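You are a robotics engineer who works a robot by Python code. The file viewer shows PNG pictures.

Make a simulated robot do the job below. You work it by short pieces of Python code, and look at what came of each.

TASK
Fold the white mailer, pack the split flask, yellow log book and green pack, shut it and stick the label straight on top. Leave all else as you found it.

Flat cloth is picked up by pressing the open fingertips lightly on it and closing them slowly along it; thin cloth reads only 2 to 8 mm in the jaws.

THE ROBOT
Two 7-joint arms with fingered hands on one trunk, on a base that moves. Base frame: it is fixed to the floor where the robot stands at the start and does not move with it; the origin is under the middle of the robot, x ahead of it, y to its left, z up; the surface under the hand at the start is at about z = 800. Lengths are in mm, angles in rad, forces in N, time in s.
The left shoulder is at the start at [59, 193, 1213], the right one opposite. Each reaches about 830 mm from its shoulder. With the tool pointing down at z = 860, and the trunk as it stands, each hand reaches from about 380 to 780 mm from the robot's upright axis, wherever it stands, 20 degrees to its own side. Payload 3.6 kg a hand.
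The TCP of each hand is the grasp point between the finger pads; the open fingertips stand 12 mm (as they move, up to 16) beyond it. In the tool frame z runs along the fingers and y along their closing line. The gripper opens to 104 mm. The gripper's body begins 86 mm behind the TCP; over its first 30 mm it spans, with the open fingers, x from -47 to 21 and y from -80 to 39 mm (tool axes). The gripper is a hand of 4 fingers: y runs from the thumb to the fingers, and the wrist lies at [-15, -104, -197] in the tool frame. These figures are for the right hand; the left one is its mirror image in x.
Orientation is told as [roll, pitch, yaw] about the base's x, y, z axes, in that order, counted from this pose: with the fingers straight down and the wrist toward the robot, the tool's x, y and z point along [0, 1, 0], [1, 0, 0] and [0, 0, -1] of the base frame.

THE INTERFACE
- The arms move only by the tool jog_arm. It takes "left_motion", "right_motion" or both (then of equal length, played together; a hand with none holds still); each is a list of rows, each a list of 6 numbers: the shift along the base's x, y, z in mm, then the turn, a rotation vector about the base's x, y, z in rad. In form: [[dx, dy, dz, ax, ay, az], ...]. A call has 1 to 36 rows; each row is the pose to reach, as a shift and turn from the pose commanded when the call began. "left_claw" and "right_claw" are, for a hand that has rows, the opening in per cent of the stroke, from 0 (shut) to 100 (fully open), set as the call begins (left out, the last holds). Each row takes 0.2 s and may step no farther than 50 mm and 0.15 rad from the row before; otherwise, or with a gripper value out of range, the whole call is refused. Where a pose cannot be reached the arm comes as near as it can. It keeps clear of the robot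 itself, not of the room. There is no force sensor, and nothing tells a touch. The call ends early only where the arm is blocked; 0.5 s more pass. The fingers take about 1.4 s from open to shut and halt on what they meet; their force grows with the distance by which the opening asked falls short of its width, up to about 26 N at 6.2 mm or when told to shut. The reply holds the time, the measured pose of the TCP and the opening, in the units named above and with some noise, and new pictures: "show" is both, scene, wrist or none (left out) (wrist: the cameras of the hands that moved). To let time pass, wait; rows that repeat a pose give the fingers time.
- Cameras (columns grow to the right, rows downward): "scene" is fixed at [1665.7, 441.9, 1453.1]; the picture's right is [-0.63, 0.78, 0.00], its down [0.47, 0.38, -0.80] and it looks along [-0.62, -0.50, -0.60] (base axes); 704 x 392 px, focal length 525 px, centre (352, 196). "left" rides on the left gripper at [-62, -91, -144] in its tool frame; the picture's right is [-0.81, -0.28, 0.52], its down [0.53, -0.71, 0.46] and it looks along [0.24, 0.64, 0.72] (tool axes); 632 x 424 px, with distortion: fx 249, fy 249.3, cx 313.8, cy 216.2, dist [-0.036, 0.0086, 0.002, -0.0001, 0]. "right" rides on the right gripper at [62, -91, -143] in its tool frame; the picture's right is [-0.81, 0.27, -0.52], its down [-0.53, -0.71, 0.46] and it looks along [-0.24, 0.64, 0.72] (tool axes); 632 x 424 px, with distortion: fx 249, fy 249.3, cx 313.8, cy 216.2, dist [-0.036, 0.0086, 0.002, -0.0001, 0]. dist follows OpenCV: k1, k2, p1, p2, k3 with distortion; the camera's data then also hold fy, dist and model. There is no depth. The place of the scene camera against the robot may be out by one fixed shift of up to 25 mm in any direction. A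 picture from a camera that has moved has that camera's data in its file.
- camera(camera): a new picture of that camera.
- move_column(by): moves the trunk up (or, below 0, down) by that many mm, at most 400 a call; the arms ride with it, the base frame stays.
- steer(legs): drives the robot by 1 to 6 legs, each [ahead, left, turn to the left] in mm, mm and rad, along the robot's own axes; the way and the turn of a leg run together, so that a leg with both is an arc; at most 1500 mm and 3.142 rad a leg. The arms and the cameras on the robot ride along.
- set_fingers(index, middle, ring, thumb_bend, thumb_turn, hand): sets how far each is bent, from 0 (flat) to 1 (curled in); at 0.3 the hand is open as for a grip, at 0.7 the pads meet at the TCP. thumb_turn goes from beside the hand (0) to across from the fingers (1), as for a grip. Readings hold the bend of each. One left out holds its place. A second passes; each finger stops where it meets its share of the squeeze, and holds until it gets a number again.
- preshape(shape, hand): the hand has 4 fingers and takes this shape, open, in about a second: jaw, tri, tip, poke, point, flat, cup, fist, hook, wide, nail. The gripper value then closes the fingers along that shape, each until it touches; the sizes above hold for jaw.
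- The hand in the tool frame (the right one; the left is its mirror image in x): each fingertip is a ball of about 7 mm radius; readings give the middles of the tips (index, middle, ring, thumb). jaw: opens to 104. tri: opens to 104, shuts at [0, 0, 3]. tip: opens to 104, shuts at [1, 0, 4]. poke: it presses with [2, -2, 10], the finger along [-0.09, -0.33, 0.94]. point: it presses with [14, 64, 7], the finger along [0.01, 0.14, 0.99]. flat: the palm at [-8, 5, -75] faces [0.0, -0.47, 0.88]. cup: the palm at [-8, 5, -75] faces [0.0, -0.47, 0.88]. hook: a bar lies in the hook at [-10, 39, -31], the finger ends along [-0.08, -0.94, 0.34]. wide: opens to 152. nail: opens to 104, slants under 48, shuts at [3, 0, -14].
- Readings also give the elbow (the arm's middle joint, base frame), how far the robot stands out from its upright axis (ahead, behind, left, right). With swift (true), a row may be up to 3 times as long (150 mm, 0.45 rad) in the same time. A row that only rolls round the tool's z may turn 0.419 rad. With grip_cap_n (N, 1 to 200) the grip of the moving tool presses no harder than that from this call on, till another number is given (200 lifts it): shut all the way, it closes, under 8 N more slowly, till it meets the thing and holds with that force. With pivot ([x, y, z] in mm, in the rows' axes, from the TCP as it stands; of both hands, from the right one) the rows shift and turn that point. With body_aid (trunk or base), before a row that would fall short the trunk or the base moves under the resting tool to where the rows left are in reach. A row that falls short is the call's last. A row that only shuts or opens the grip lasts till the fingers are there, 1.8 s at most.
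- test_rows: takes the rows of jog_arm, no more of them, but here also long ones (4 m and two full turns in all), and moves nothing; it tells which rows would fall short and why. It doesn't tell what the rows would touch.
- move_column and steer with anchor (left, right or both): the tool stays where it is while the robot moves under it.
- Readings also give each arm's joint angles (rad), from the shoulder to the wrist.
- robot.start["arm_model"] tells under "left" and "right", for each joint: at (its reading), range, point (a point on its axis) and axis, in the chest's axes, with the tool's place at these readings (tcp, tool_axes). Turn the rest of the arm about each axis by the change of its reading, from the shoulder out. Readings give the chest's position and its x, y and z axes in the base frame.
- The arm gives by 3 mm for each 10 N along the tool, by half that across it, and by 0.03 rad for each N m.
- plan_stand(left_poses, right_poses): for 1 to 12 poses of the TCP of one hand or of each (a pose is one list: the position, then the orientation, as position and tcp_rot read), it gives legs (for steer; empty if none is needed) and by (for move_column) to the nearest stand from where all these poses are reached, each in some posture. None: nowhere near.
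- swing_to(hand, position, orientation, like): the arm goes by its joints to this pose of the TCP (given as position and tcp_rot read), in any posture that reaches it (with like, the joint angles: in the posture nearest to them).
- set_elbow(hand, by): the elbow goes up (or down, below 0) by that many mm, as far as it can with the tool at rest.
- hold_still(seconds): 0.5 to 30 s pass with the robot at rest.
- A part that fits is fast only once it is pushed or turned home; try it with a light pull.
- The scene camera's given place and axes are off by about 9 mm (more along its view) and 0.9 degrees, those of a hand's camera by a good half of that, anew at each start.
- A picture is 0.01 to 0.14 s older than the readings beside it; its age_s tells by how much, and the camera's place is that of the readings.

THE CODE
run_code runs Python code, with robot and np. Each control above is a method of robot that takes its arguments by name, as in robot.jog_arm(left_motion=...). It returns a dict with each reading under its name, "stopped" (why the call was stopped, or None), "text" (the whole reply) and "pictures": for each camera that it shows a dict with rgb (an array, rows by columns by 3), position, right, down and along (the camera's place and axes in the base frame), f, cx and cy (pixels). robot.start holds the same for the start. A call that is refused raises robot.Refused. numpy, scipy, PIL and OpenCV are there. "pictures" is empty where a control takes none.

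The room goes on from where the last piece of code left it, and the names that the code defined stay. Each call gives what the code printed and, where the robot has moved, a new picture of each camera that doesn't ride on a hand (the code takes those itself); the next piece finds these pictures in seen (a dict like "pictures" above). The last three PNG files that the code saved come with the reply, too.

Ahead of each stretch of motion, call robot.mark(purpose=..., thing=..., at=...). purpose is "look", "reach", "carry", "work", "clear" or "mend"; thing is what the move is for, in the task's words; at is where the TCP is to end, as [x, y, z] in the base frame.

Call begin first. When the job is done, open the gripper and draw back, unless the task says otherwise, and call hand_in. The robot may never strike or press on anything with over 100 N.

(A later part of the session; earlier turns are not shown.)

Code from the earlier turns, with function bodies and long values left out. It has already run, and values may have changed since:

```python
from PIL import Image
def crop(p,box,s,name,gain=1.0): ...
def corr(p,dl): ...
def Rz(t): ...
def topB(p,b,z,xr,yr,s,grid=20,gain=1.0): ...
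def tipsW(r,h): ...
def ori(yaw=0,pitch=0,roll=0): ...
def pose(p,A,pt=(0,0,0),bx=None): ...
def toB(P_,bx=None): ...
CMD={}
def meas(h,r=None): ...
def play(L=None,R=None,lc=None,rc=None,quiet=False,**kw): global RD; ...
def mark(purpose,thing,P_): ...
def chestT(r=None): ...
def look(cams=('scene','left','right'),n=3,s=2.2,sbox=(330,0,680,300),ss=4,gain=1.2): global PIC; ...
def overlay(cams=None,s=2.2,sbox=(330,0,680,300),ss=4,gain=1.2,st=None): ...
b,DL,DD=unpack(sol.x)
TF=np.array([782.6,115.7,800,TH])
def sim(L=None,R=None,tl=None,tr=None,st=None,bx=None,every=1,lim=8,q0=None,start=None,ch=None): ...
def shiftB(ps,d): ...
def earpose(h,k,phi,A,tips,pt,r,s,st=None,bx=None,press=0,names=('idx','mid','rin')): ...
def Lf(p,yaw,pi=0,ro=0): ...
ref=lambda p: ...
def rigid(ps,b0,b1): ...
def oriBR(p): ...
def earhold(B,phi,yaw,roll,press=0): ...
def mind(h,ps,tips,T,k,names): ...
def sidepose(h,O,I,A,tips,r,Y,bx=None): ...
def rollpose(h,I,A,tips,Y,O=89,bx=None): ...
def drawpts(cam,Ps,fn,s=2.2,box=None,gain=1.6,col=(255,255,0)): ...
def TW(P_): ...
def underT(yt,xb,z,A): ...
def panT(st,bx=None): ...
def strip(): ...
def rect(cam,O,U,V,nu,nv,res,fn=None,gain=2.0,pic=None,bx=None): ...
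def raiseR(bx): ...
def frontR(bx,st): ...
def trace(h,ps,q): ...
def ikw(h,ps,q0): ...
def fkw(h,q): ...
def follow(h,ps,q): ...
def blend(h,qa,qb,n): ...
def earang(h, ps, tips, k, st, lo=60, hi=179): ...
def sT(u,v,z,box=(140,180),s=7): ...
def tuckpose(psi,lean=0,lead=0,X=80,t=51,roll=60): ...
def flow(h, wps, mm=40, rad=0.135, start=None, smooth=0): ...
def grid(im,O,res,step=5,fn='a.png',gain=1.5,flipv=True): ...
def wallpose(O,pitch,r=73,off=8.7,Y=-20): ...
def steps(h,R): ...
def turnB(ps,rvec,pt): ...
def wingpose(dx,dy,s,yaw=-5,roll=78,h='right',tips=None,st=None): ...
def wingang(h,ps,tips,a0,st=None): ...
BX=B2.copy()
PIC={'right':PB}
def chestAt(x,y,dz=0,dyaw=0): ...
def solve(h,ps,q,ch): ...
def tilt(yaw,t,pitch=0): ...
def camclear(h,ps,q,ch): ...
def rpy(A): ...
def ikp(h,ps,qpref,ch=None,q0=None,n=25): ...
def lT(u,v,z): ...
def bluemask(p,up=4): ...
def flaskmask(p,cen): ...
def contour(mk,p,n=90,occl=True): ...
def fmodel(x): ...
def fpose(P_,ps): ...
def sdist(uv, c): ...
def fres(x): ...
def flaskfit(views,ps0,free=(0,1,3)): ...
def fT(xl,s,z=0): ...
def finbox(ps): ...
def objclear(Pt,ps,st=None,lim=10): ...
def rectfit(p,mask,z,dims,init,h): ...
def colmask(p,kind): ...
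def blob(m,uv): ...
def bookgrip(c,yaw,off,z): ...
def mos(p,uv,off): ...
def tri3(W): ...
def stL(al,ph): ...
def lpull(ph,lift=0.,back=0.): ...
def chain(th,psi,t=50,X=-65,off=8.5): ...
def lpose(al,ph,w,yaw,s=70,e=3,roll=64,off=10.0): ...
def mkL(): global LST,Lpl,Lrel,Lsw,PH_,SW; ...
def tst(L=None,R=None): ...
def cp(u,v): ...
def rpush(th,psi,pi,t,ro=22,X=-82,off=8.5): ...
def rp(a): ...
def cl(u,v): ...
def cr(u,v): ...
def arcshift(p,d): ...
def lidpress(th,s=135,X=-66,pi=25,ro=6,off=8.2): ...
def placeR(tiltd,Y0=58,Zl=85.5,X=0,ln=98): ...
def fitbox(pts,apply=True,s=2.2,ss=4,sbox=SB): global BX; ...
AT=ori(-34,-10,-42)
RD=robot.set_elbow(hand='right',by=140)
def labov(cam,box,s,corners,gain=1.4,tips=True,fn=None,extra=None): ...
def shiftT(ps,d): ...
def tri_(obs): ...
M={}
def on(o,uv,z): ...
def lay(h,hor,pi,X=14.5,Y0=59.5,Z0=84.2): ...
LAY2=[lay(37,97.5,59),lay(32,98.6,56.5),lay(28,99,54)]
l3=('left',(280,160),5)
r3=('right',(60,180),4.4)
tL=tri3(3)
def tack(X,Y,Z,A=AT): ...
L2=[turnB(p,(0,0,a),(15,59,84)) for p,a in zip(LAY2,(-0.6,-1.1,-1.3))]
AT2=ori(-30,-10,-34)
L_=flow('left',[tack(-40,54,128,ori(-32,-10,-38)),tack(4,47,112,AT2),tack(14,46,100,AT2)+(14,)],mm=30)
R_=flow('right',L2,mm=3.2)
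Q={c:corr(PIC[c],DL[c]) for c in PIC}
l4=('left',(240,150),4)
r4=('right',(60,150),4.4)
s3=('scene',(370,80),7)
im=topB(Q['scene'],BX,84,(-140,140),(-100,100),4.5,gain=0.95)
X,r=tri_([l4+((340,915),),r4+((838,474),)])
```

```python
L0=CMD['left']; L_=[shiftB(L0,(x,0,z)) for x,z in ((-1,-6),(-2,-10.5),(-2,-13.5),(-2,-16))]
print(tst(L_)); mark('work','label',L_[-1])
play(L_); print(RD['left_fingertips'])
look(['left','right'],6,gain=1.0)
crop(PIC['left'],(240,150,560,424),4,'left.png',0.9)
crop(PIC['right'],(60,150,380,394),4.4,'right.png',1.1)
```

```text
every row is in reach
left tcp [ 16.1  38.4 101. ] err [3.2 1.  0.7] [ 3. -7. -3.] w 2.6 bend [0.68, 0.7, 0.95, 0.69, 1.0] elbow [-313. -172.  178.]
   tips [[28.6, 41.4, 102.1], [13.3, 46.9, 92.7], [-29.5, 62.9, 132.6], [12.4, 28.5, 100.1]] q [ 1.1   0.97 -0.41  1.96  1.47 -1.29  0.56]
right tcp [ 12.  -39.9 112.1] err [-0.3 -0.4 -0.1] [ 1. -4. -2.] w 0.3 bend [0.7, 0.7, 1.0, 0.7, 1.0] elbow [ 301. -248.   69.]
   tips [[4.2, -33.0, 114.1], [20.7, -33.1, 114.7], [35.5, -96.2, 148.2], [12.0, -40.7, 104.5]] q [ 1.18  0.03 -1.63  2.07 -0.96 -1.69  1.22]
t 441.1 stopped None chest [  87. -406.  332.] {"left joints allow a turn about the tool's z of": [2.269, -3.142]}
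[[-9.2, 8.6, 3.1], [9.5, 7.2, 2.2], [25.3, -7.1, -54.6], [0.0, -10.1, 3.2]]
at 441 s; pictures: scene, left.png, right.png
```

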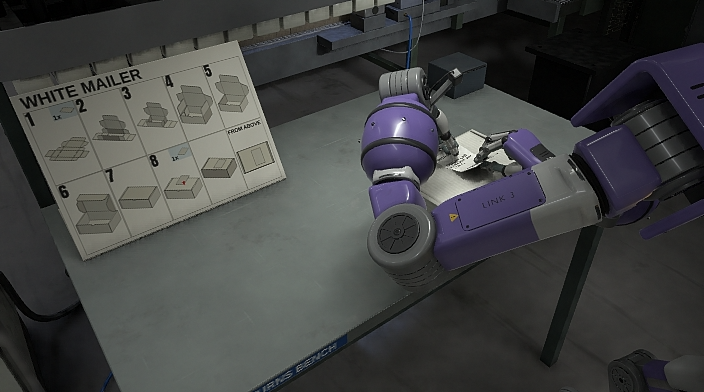

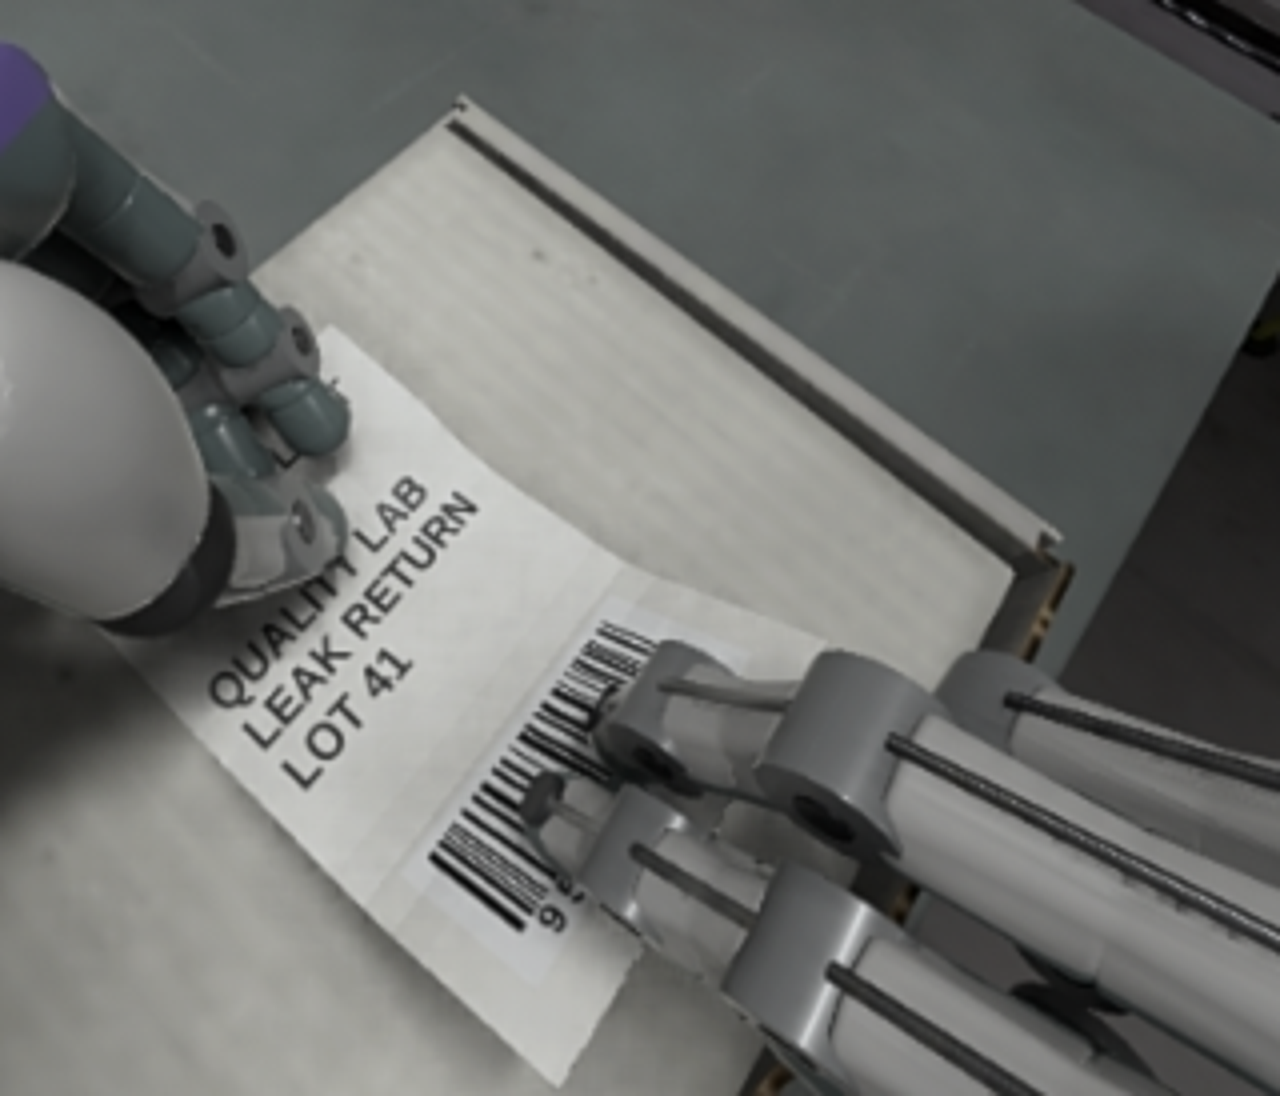

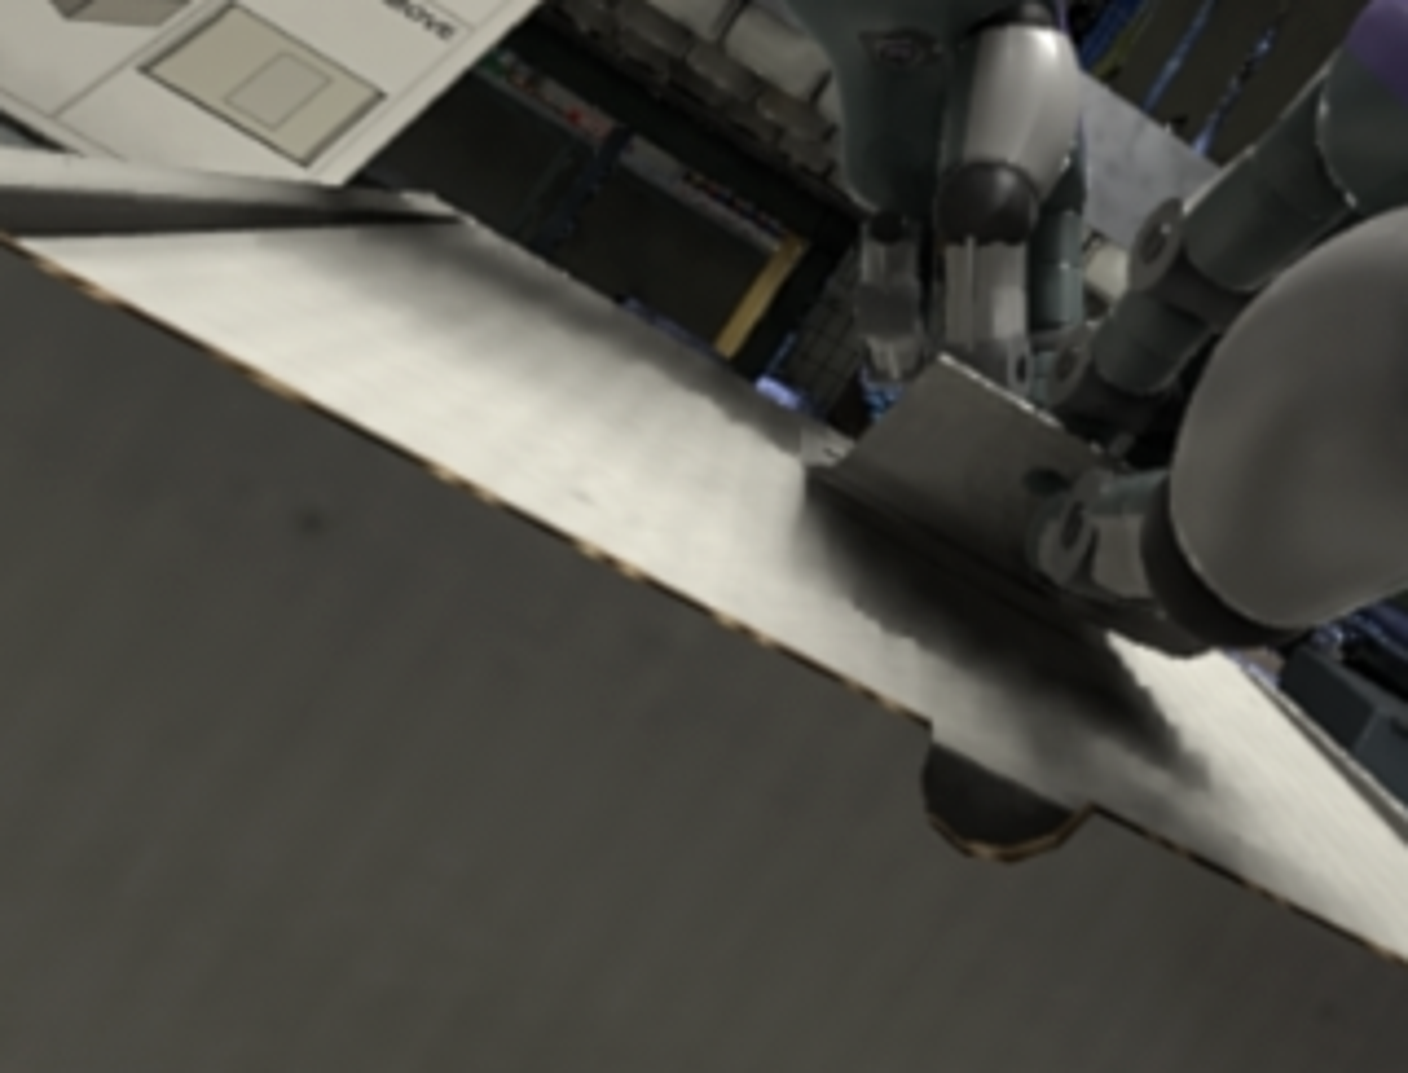

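```python
L0=CMD['left']; R0=CMD['right']
L_=[shiftB(L0,d) for d in ((0,0,-2.5),(0,0,-2.5),(0,0,3),(0,-4,10),(0,-12,14),(0,-14,14),(0,-14,14))]
R_=[R0]*4+[shiftB(R0,(0,y,0)) for y in (-1.5,-3,-4.5)]
print(tst(L_,R_)); mark('work','label',R_[-1])
before=topB(corr(PIC['left'],DL['left']),BX,84,(-40,140),(-100,100),5,gain=0.9)
play(L_,R_); print(RD['left_fingertips'],RD['right_fingertips'])
look(['left','right'],8,gain=1.0)
after=topB(corr(PIC['left'],DL['left']),BX,84,(-40,140),(-100,100),5,gain=0.9)
Image.fromarray(np.hstack([before,after])).save('left.png')
crop(PIC['right'],(60,150,380,394),4.4,'right.png',1.1)
```

```text
every row is in reach
left tcp [ 12.9  23.7 112.7] err [ 0.1  0.2 -1.6] [-1. -6. -4.] w 2.4 bend [0.68, 0.69, 0.95, 0.69, 1.0] elbow [-320. -174.  181.]
   tips [[25.5, 26.7, 113.8], [12.6, 32.7, 102.8], [-32.5, 48.3, 144.3], [9.2, 13.8, 111.8]] q [ 1.09  1.   -0.39  2.02  1.48 -1.3   0.61]
right tcp [ 11.6 -44.  111.7] err [-0.7 -0.1 -0.5] [ 1. -4. -2.] w 0.3 bend [0.7, 0.7, 1.0, 0.7, 1.0] elbow [ 299. -253.   66.]
   tips [[3.8, -37.2, 113.7], [20.3, -37.3, 114.3], [35.1, -100.3, 147.8], [11.6, -44.8, 104.1]] q [ 1.18  0.03 -1.64  2.08 -0.96 -1.69  1.22]
t 442.6 stopped None chest [  87. -405.  332.] {"left joints allow a turn about the tool's z of": [2.967, -3.142], "right joints allow a turn about the tool's z of": [1.047, -3.491]}
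[[-9.2, 8.6, 3.1], [8.8, 9.2, 4.2], [25.3, -7.1, -54.6], [0.0, -10.1, 3.2]] [[7.9, 5.6, 4.2], [-8.6, 6.2, 4.1], [-25.0, -3.5, -66.2], [0.0, -6.6, 3.8]]
at 443 s; pictures: scene, left.png, right.png
```

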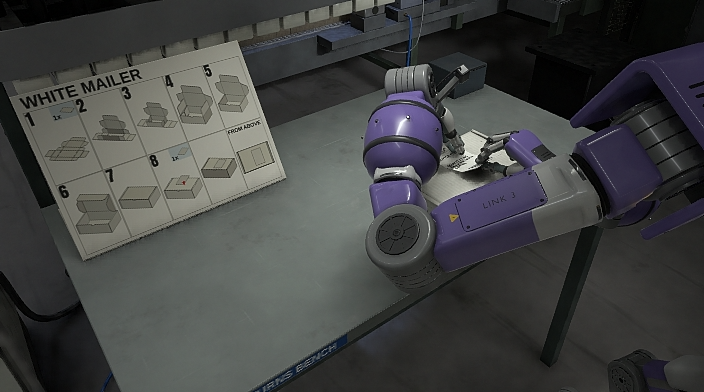

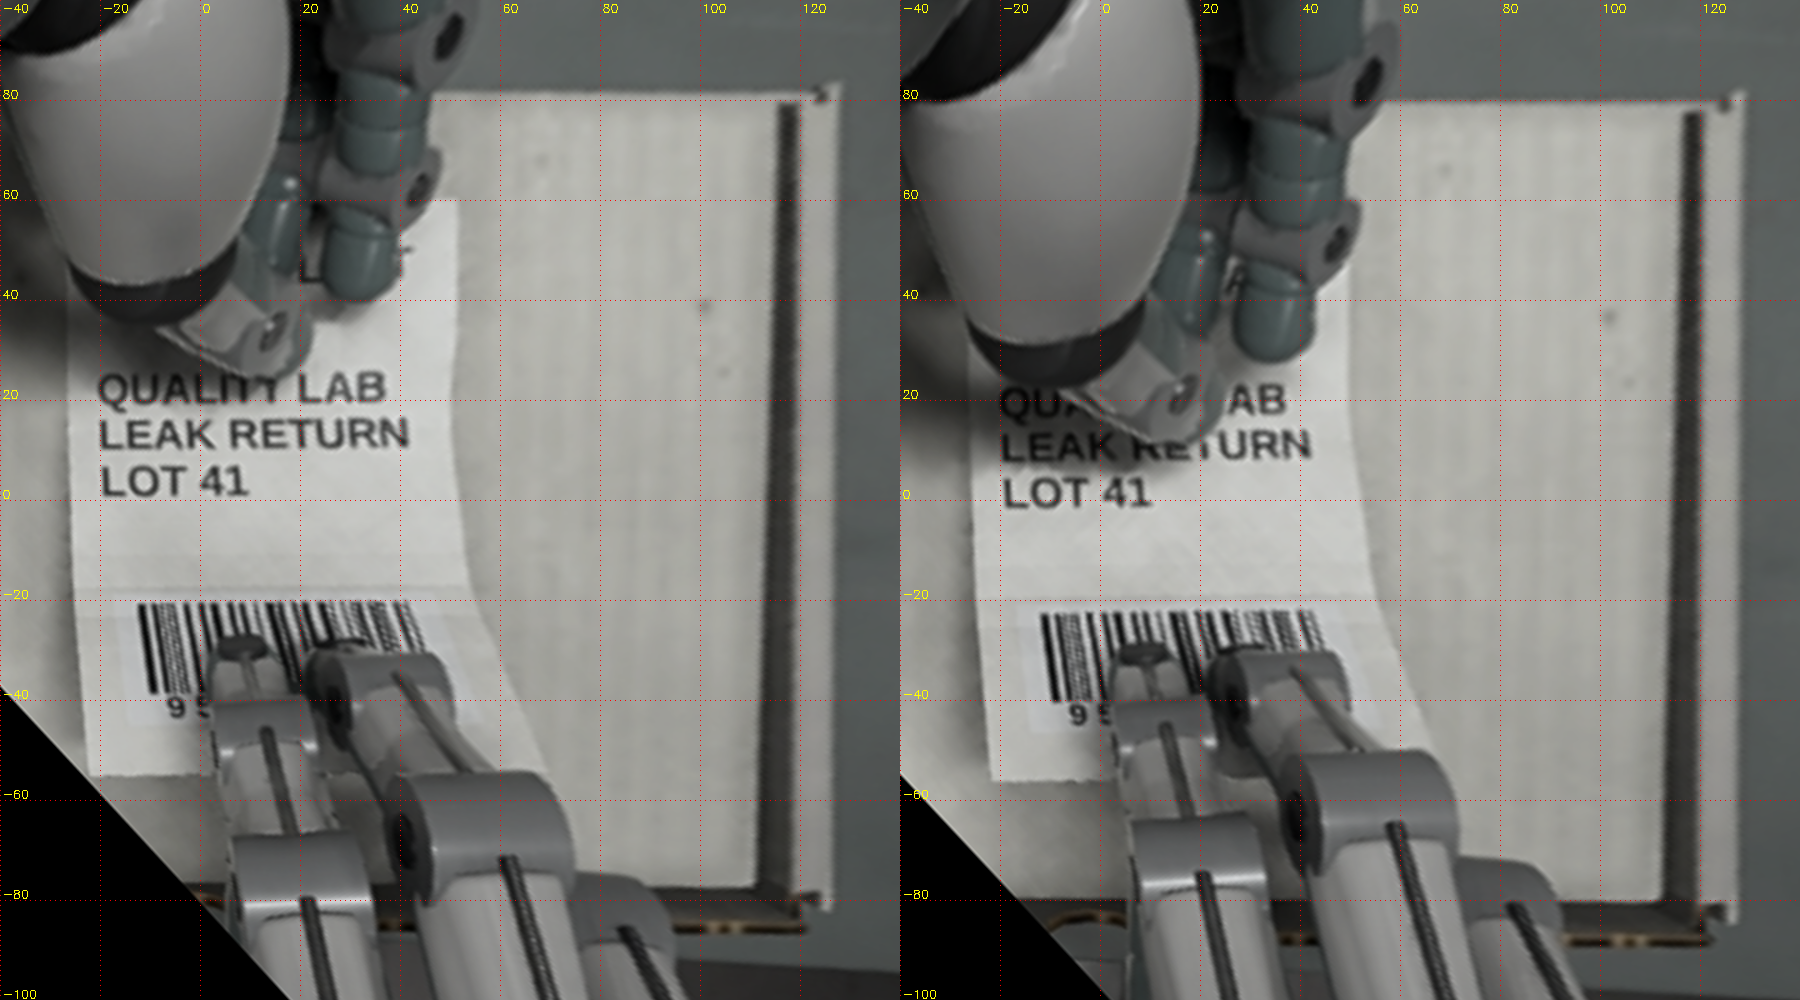

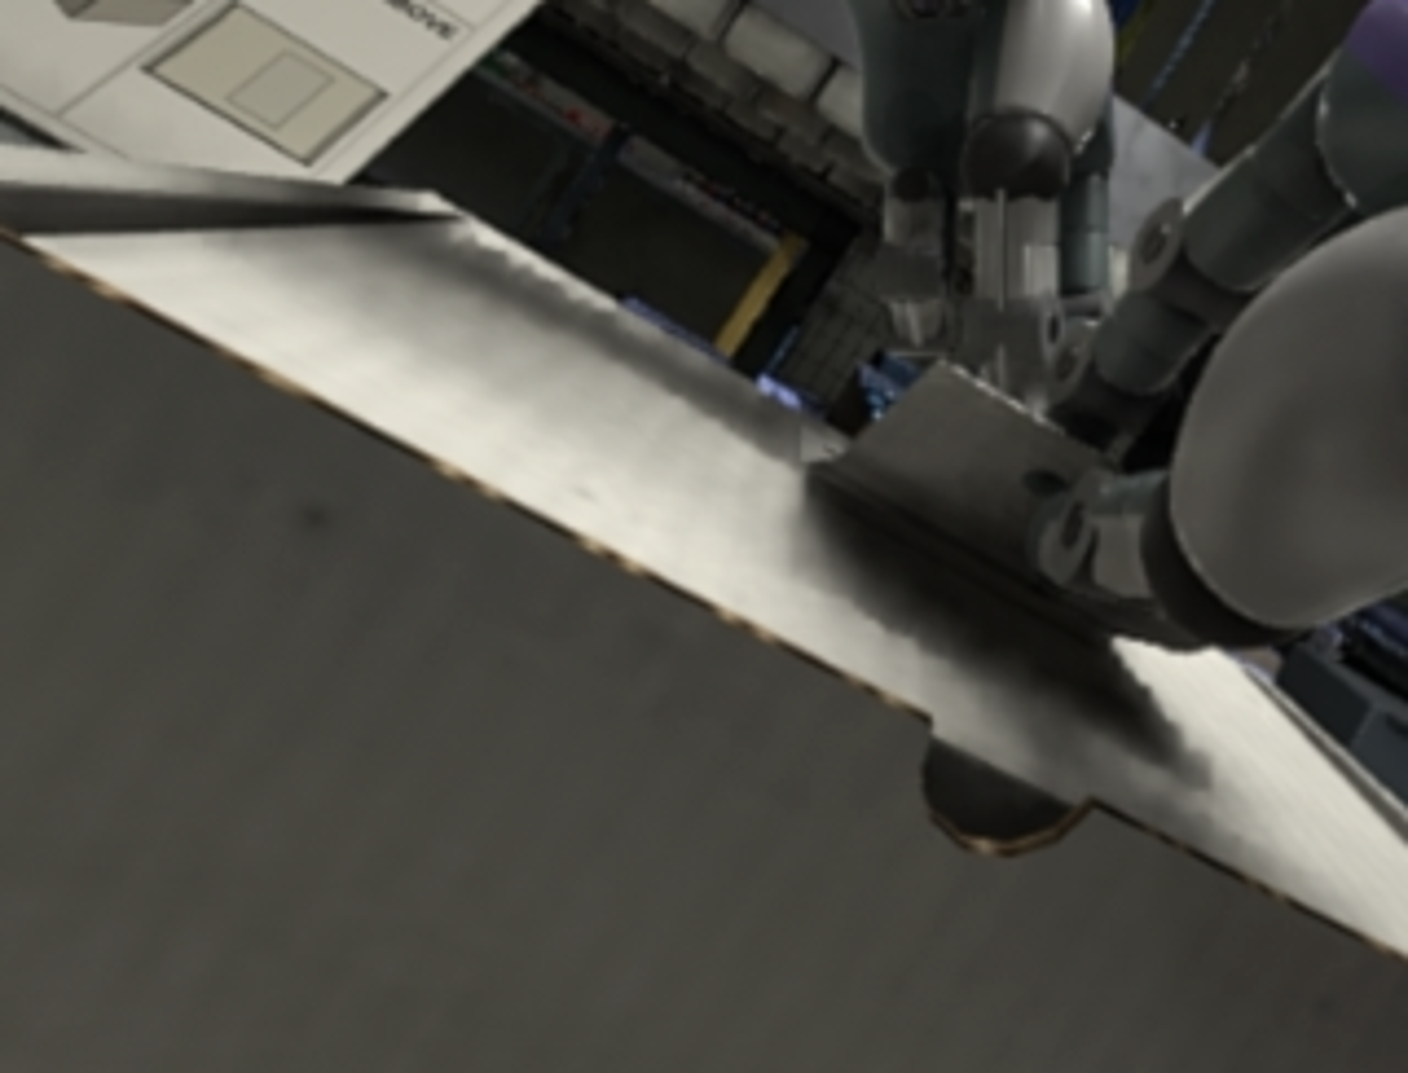

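```python
BX=np.r_[BX[:3]+Rz(BX[3])@[0.3,-2.3,0],BX[3]]
R0=CMD['right']; L0=CMD['left']
R_=[shiftB(R0,d) for d in ((0,-7,0.5),(0,-16,1.5),(0,-26,5),(2,-38,16),(10,-48,34),(30,-50,54),(60,-42,70))]
L_=[L0,tack(12.5,24,98,AT2),tack(12.5,12,96,AT2),tack(12.5,4,92,AT2),tack(12.5,2.5,86,AT2),tack(12.5,2.5,82,AT2),tack(12.5,2.5,80.3,AT2)]
print(tst(L_,R_),steps('left',L_),steps('right',R_)); sim(L_,R_,tr=tri3(15)*[-1,1,1],lim=12)
```

```text
every row is in reach [12.17  0.  ] [34.93  0.  ]
0  L q4=2.0 q6=-1.3 {} R q4=2.1 q6=-1.7 {F: th3:9o, L: th6:8o, T: th4:9i}
1  L q4=2.1 q6=-1.3 {} R q4=2.1 q6=-1.7 {F: th4:7i, L: th6:9o, T: th4:11o}
2  L q4=2.1 q6=-1.3 {L: mid6:11o} R q4=2.1 q6=-1.8 {F: th4:12o}
3  L q4=2.1 q6=-1.2 {L: mid6:8o} R q4=2.2 q6=-1.8 {}
4  L q4=2.2 q6=-1.2 {L: mid6:2o} R q4=2.3 q6=-1.8 {}
5  L q4=2.1 q6=-1.2 {L: mid6:-2o} R q4=2.4 q6=-1.9 {}
6  L q4=2.1 q6=-1.2 {L: mid6:-4o} R q4=2.5 q6=-1.8 {}
at 443 s; pictures: scene
```

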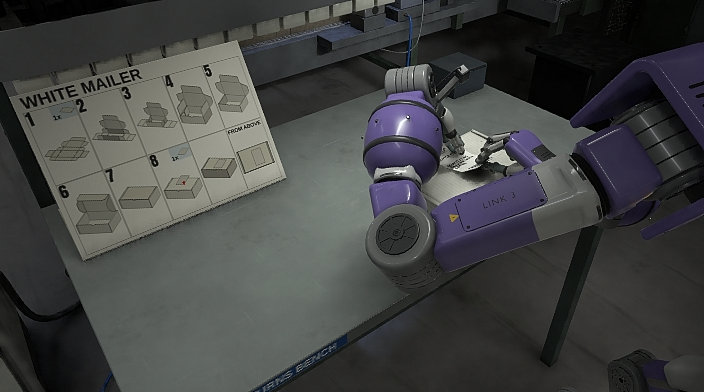

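```python
R_=[shiftB(R0,d) for d in ((0,-7,1),(0,-16,2.5),(0,-26,6),(3,-37,16),(22,-40,28),(55,-30,38),(95,-8,46))]
t=tst(L_,R_); print(t); sim(L_,R_,tr=tri3(15)*[-1,1,1],lim=12)
if t.startswith('every'):
    mark('clear','label',R_[-1]); play(R=[R0],rc=13,quiet=True); print(RD['right_gripper_width'],RD['right_fingertips'])
    mark('work','label',L_[-1]); play(L_,R_); print(RD['left_fingertips'])
    look(['left','right'],8,gain=1.0)
    crop(PIC['left'],(200,120,560,424),3.6,'left.png',0.9)
```

```text
every row is in reach
0  L q4=2.0 q6=-1.3 {} R q4=2.1 q6=-1.7 {F: th3:10o, L: th6:9o, T: th4:10i}
1  L q4=2.1 q6=-1.3 {} R q4=2.1 q6=-1.7 {F: th4:8i, L: th6:10o, T: th4:12o}
2  L q4=2.1 q6=-1.3 {L: mid6:11o} R q4=2.1 q6=-1.8 {}
3  L q4=2.1 q6=-1.2 {L: mid6:8o} R q4=2.2 q6=-1.8 {}
4  L q4=2.2 q6=-1.2 {L: mid6:2o} R q4=2.3 q6=-1.8 {}
5  L q4=2.1 q6=-1.2 {L: mid6:-2o} R q4=2.4 q6=-1.8 {}
6  L q4=2.1 q6=-1.2 {L: mid6:-4o} R q4=2.4 q6=-1.7 {}
15.7 [[8.8, 12.9, 3.6], [-8.1, 13.8, 3.7], [-25.4, -7.3, -56.6], [-0.1, -18.7, 2.9]]
left tcp [ 15.6  -4.9 101.3] err [2.3 1.1 4.7] [  7. -14.  -5.] w 2.3 bend [0.68, 0.71, 0.95, 0.69, 1.0] elbow [-337. -191.  187.]
   tips [[28.2, -2.0, 102.5], [13.4, 2.0, 93.1], [-30.1, 19.4, 132.7], [11.9, -14.8, 100.3]] q [ 0.96  1.07 -0.35  2.14  1.47 -1.22  0.66]
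right tcp [104.2 -48.8 156.2] err [-2.7  0.9 -2. ] [ 1. -4. -2.] w 13.4 bend [0.65, 0.65, 0.95, 0.65, 1.0] elbow [ 375. -281.   62.]
   tips [[95.7, -38.1, 164.5], [112.6, -37.9, 165.2], [128.3, -99.5, 183.6], [104.9, -54.7, 142.3]] q [ 1.11  0.29 -1.45  2.43 -0.91 -1.61  1.04]
t 446.7 stopped None chest [  88. -403.  331.] {"left joints allow a turn about the tool's z of": [3.316, -3.142], "right joints allow a turn about the tool's z of": [1.396, -0.349]}
[[-9.2, 8.6, 3.1], [8.6, 6.1, 3.0], [25.3, -7.1, -54.6], [0.0, -10.1, 3.2]]
at 447 s; pictures: scene, right.png, left.png
```

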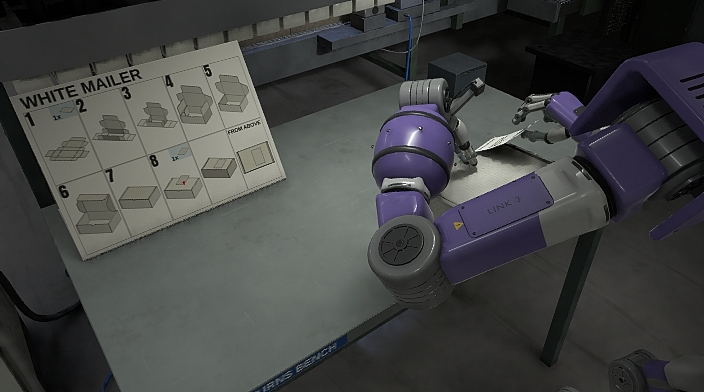

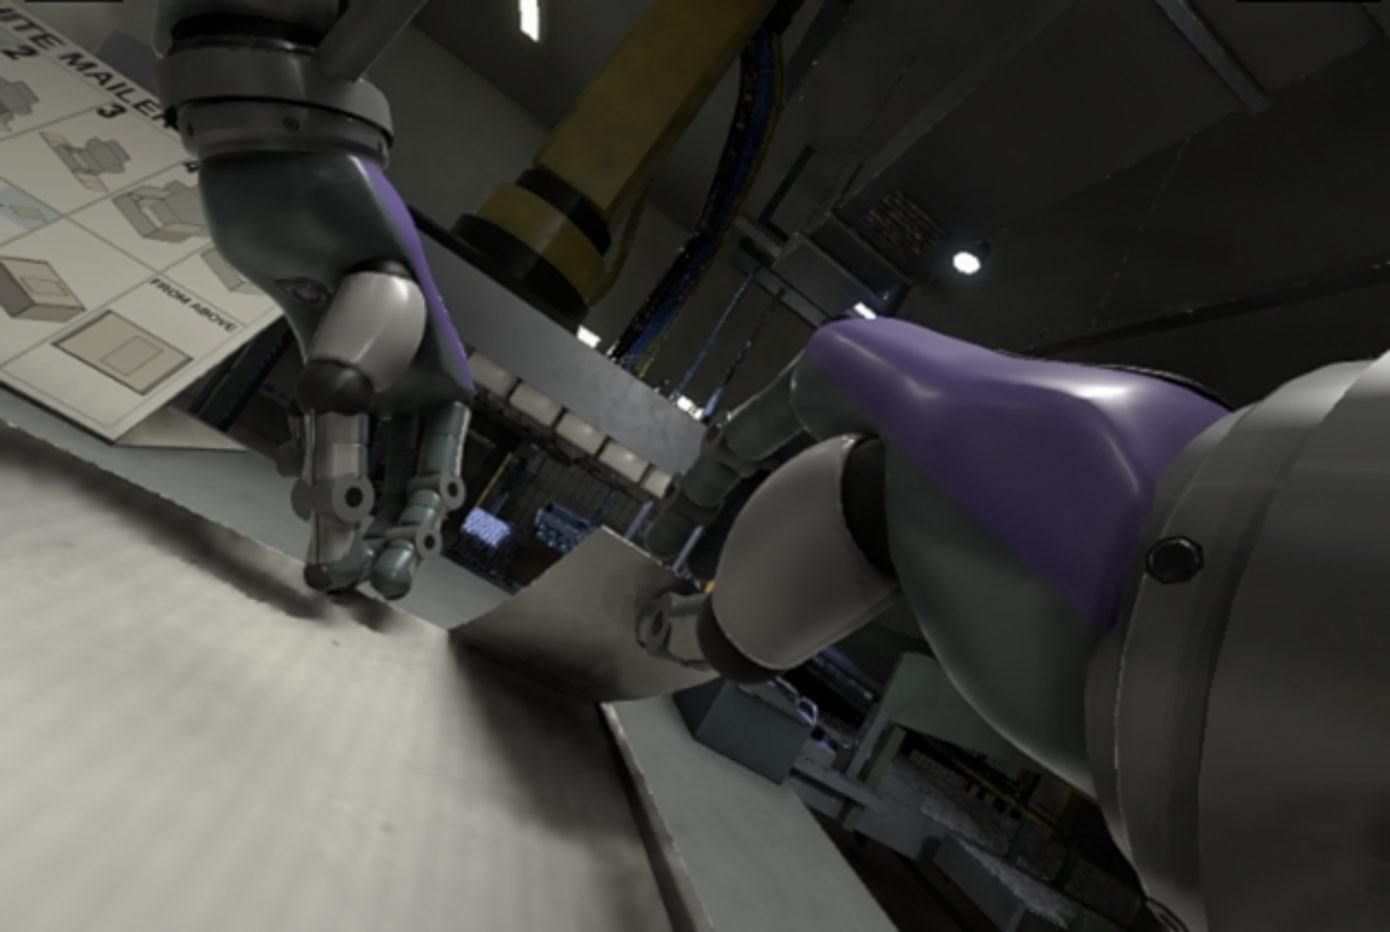

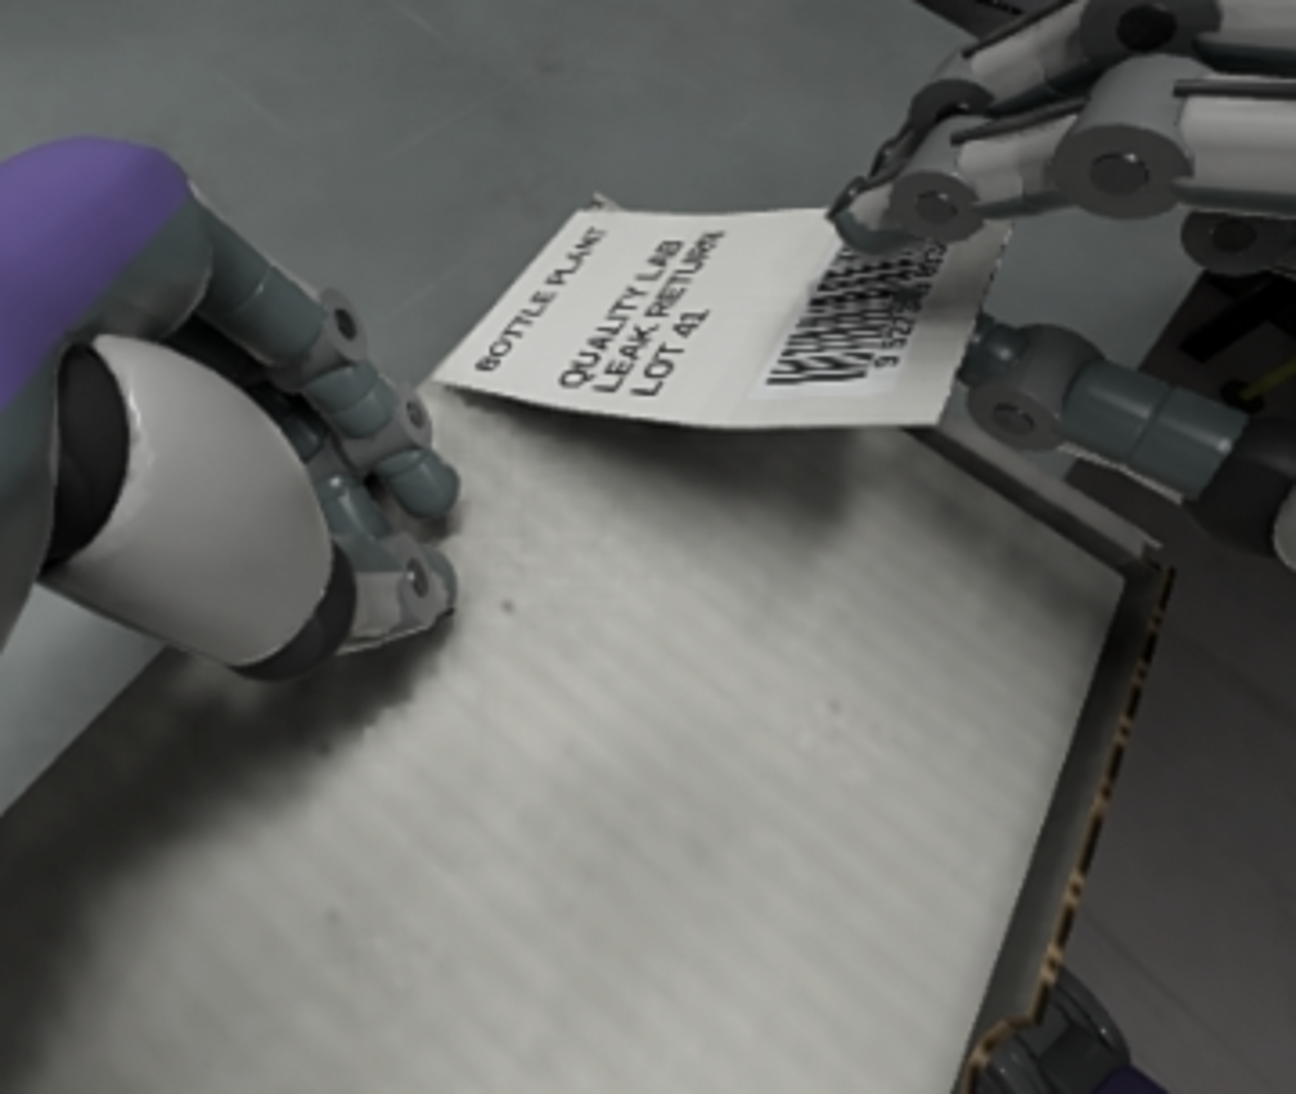

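```python
look(['scene','left','right'],10,sbox=(400,70,600,230),ss=7,gain=1.0)
overlay(['left'],gain=1.0)
crop(PIC['right'],(170,200,400,360),6,'right.png',1.6)
```

```text
at 447 s; pictures: scene.png, left.png, right.png
```

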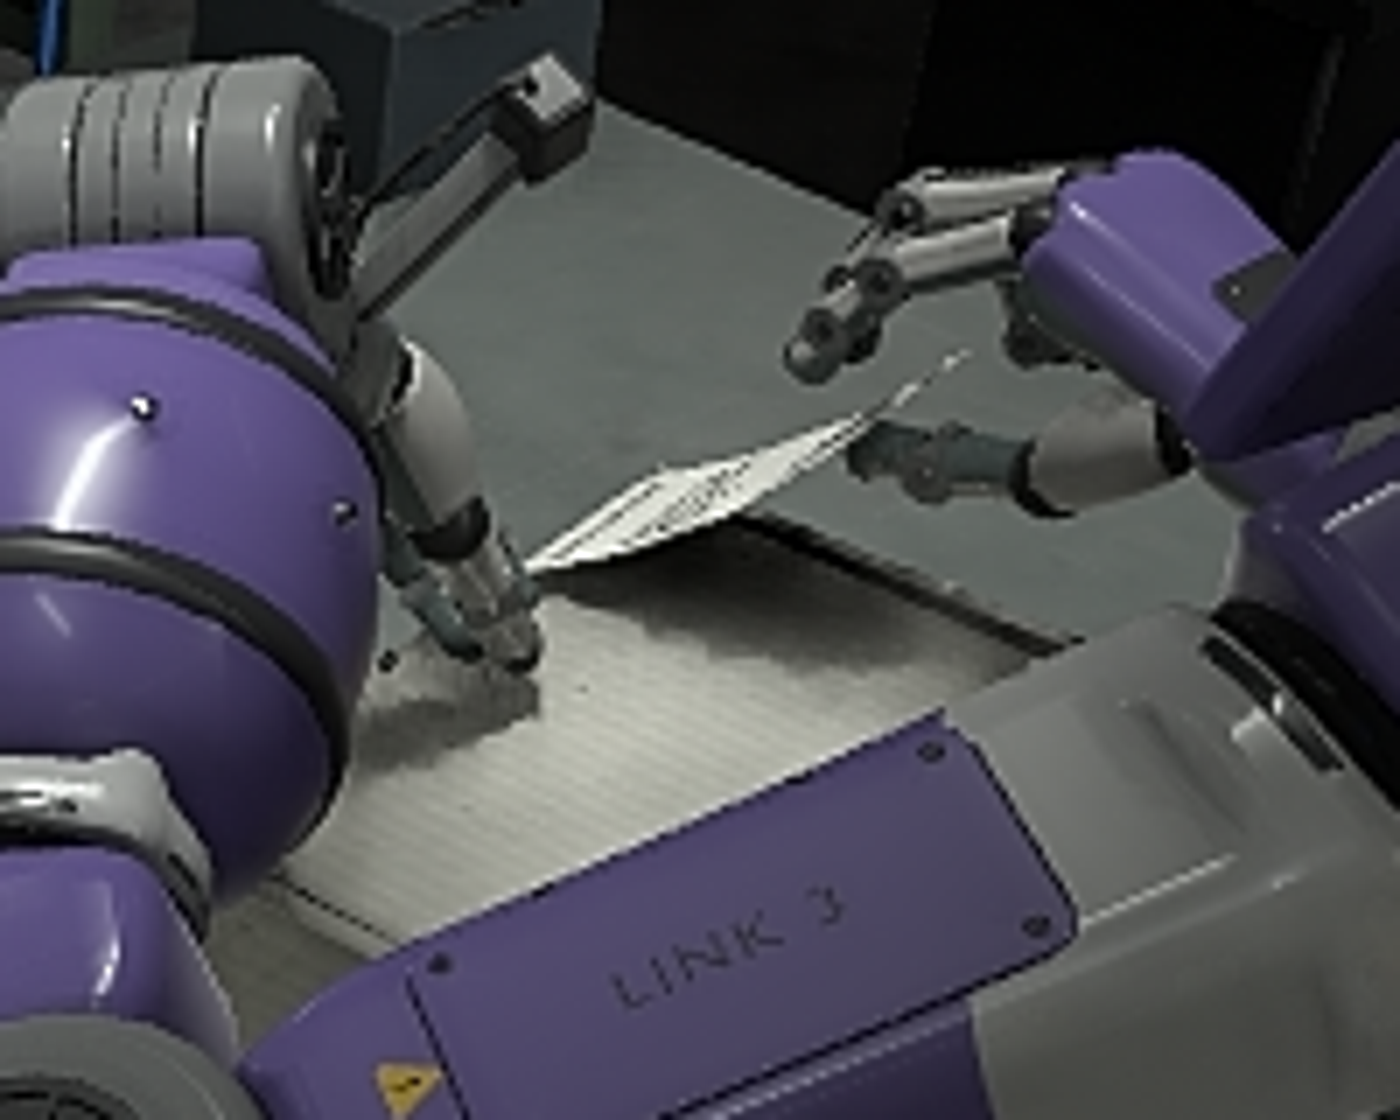

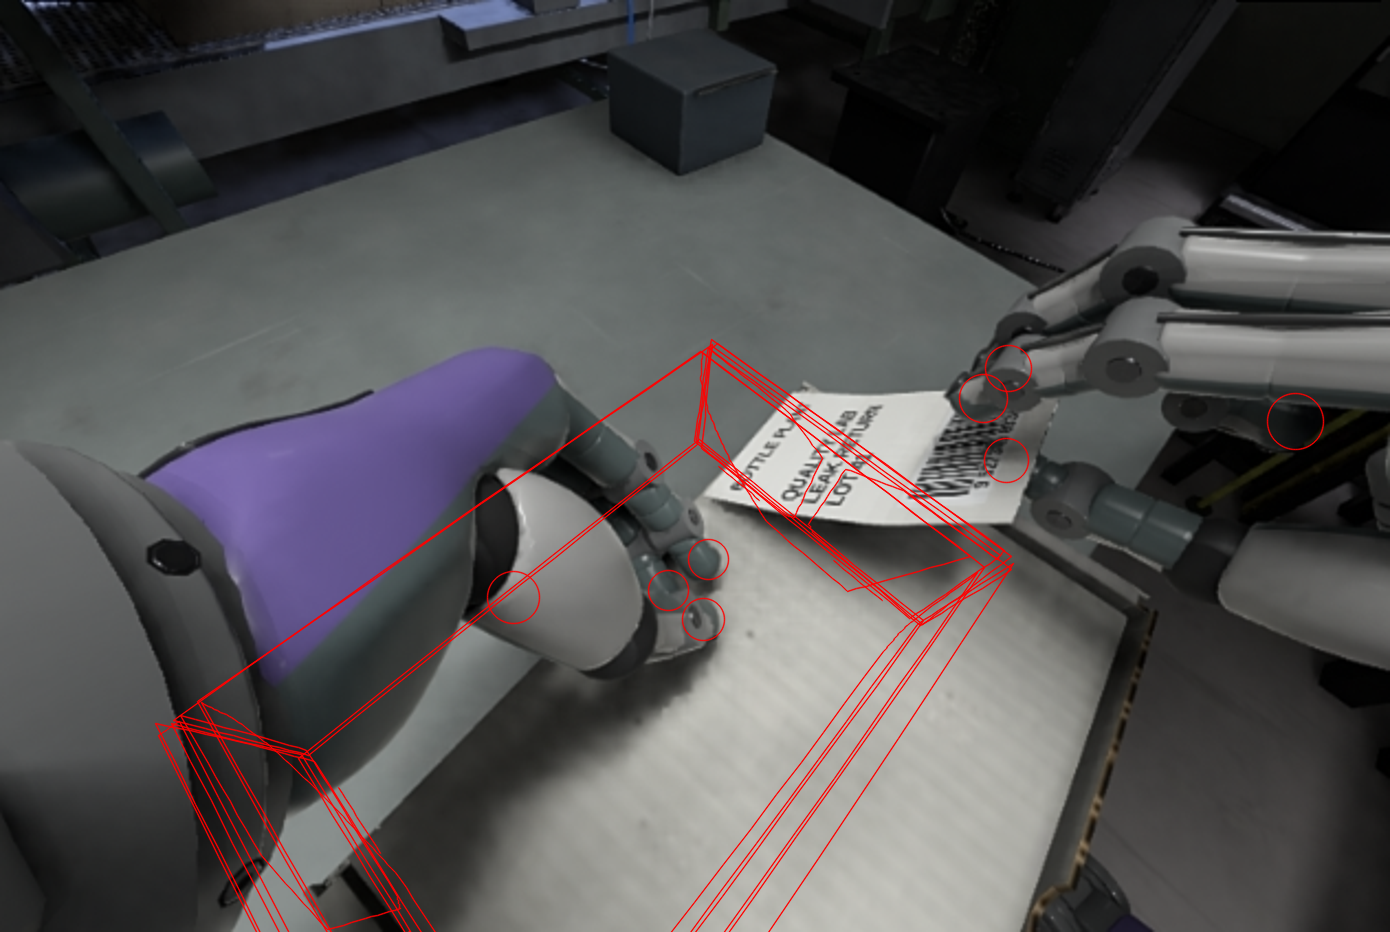

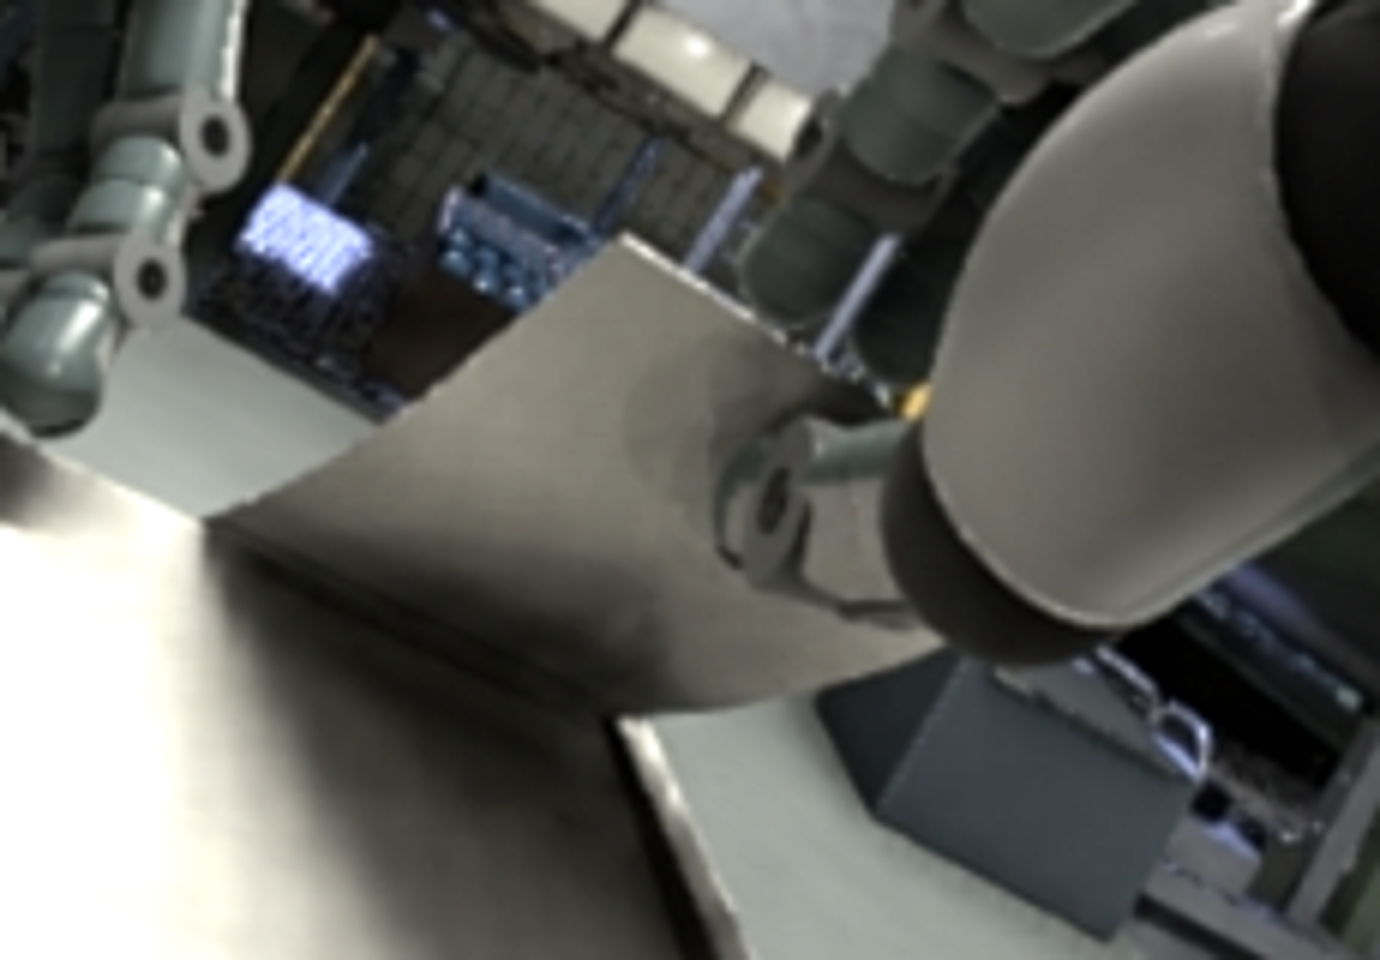

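```python
BXold=BX.copy()
fitbox([('left',(127.5,82.5,85.5),(805,383)),('left',(126.3,-82,86),(1148,598)),('left',(-127.5,82.5,85.5),(304,891))])
l5=('left',(200,120),3.6); r5=('right',(170,200),6); s5=('scene',(400,70),7)
pr,Ar=meas('right')
for k,obs in {'BL':[l5+((430,380),),r5+((205,522),)],'BR':[l5+((578,210),),r5+((605,714),),s5+((663,466),)],'FL':[l5+((938,426),),r5+((624,234),)]}.items():
    X,r=tri_(obs); M[k]=X; print(k,toB(X).round(1),((X-pr)@Ar).round(1),r)
print(RD['right_fingertips'],toB(tipsW(RD,'right')).round(1),toB(tipsW(RD,'left')).round(1))
print('corners on table',[toB(Rz(BX[3])@np.array([x,y,0])+BX[:3],TF).round(0).tolist() for x in (-126,126) for y in (-82,82)])
Q={c:corr(PIC[c],DL[c]) for c in PIC}
Image.fromarray(topB(Q['left'],BX,84,(-150,150),(-110,110),4.5,gain=1.0)).save('top.png')
overlay(['scene'],sbox=(400,70,600,260),ss=7,gain=1.0)
```

```text
[ 18.  -59.9   4.4] [[1.3, -0.9], [0.9, -1.2], [-1.3, 0.2]]
table [-98.3 -42.1   0. ] 7.61
BL [43.8 80.2 84.3] [ 50.8 -16.5  99.5] [0.7, 0.7]
BR [119.5  81.5  85.3] [-24.4 -10.6 106.4] [3.5, 2.2, 5.0]
FL [ 51.4  -8.1 158.1] [ 34.   -7.8 -14.2] [0.8, 0.8]
[[8.8, 12.9, 3.6], [-8.1, 13.8, 3.7], [-25.4, -7.3, -56.6], [-0.8, -14.7, 3.4]] [[ 79.1  15.8 164.5]
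 [ 96.   14.7 165.2]
 [106.9 -48.  183.6]
 [ 87.1  -1.5 142.3]] [[ 14.6  57.  102.5]
 [  0.2  62.1  93.1]
 [-41.8  82.9 132.7]
 [ -2.6  45.5 100.3]]
corners on table [[-212.0, -140.0, 0.0], [-234.0, 23.0, 0.0], [37.0, -107.0, 0.0], [16.0, 56.0, 0.0]]
at 447 s; pictures: top.png, scene.png
```

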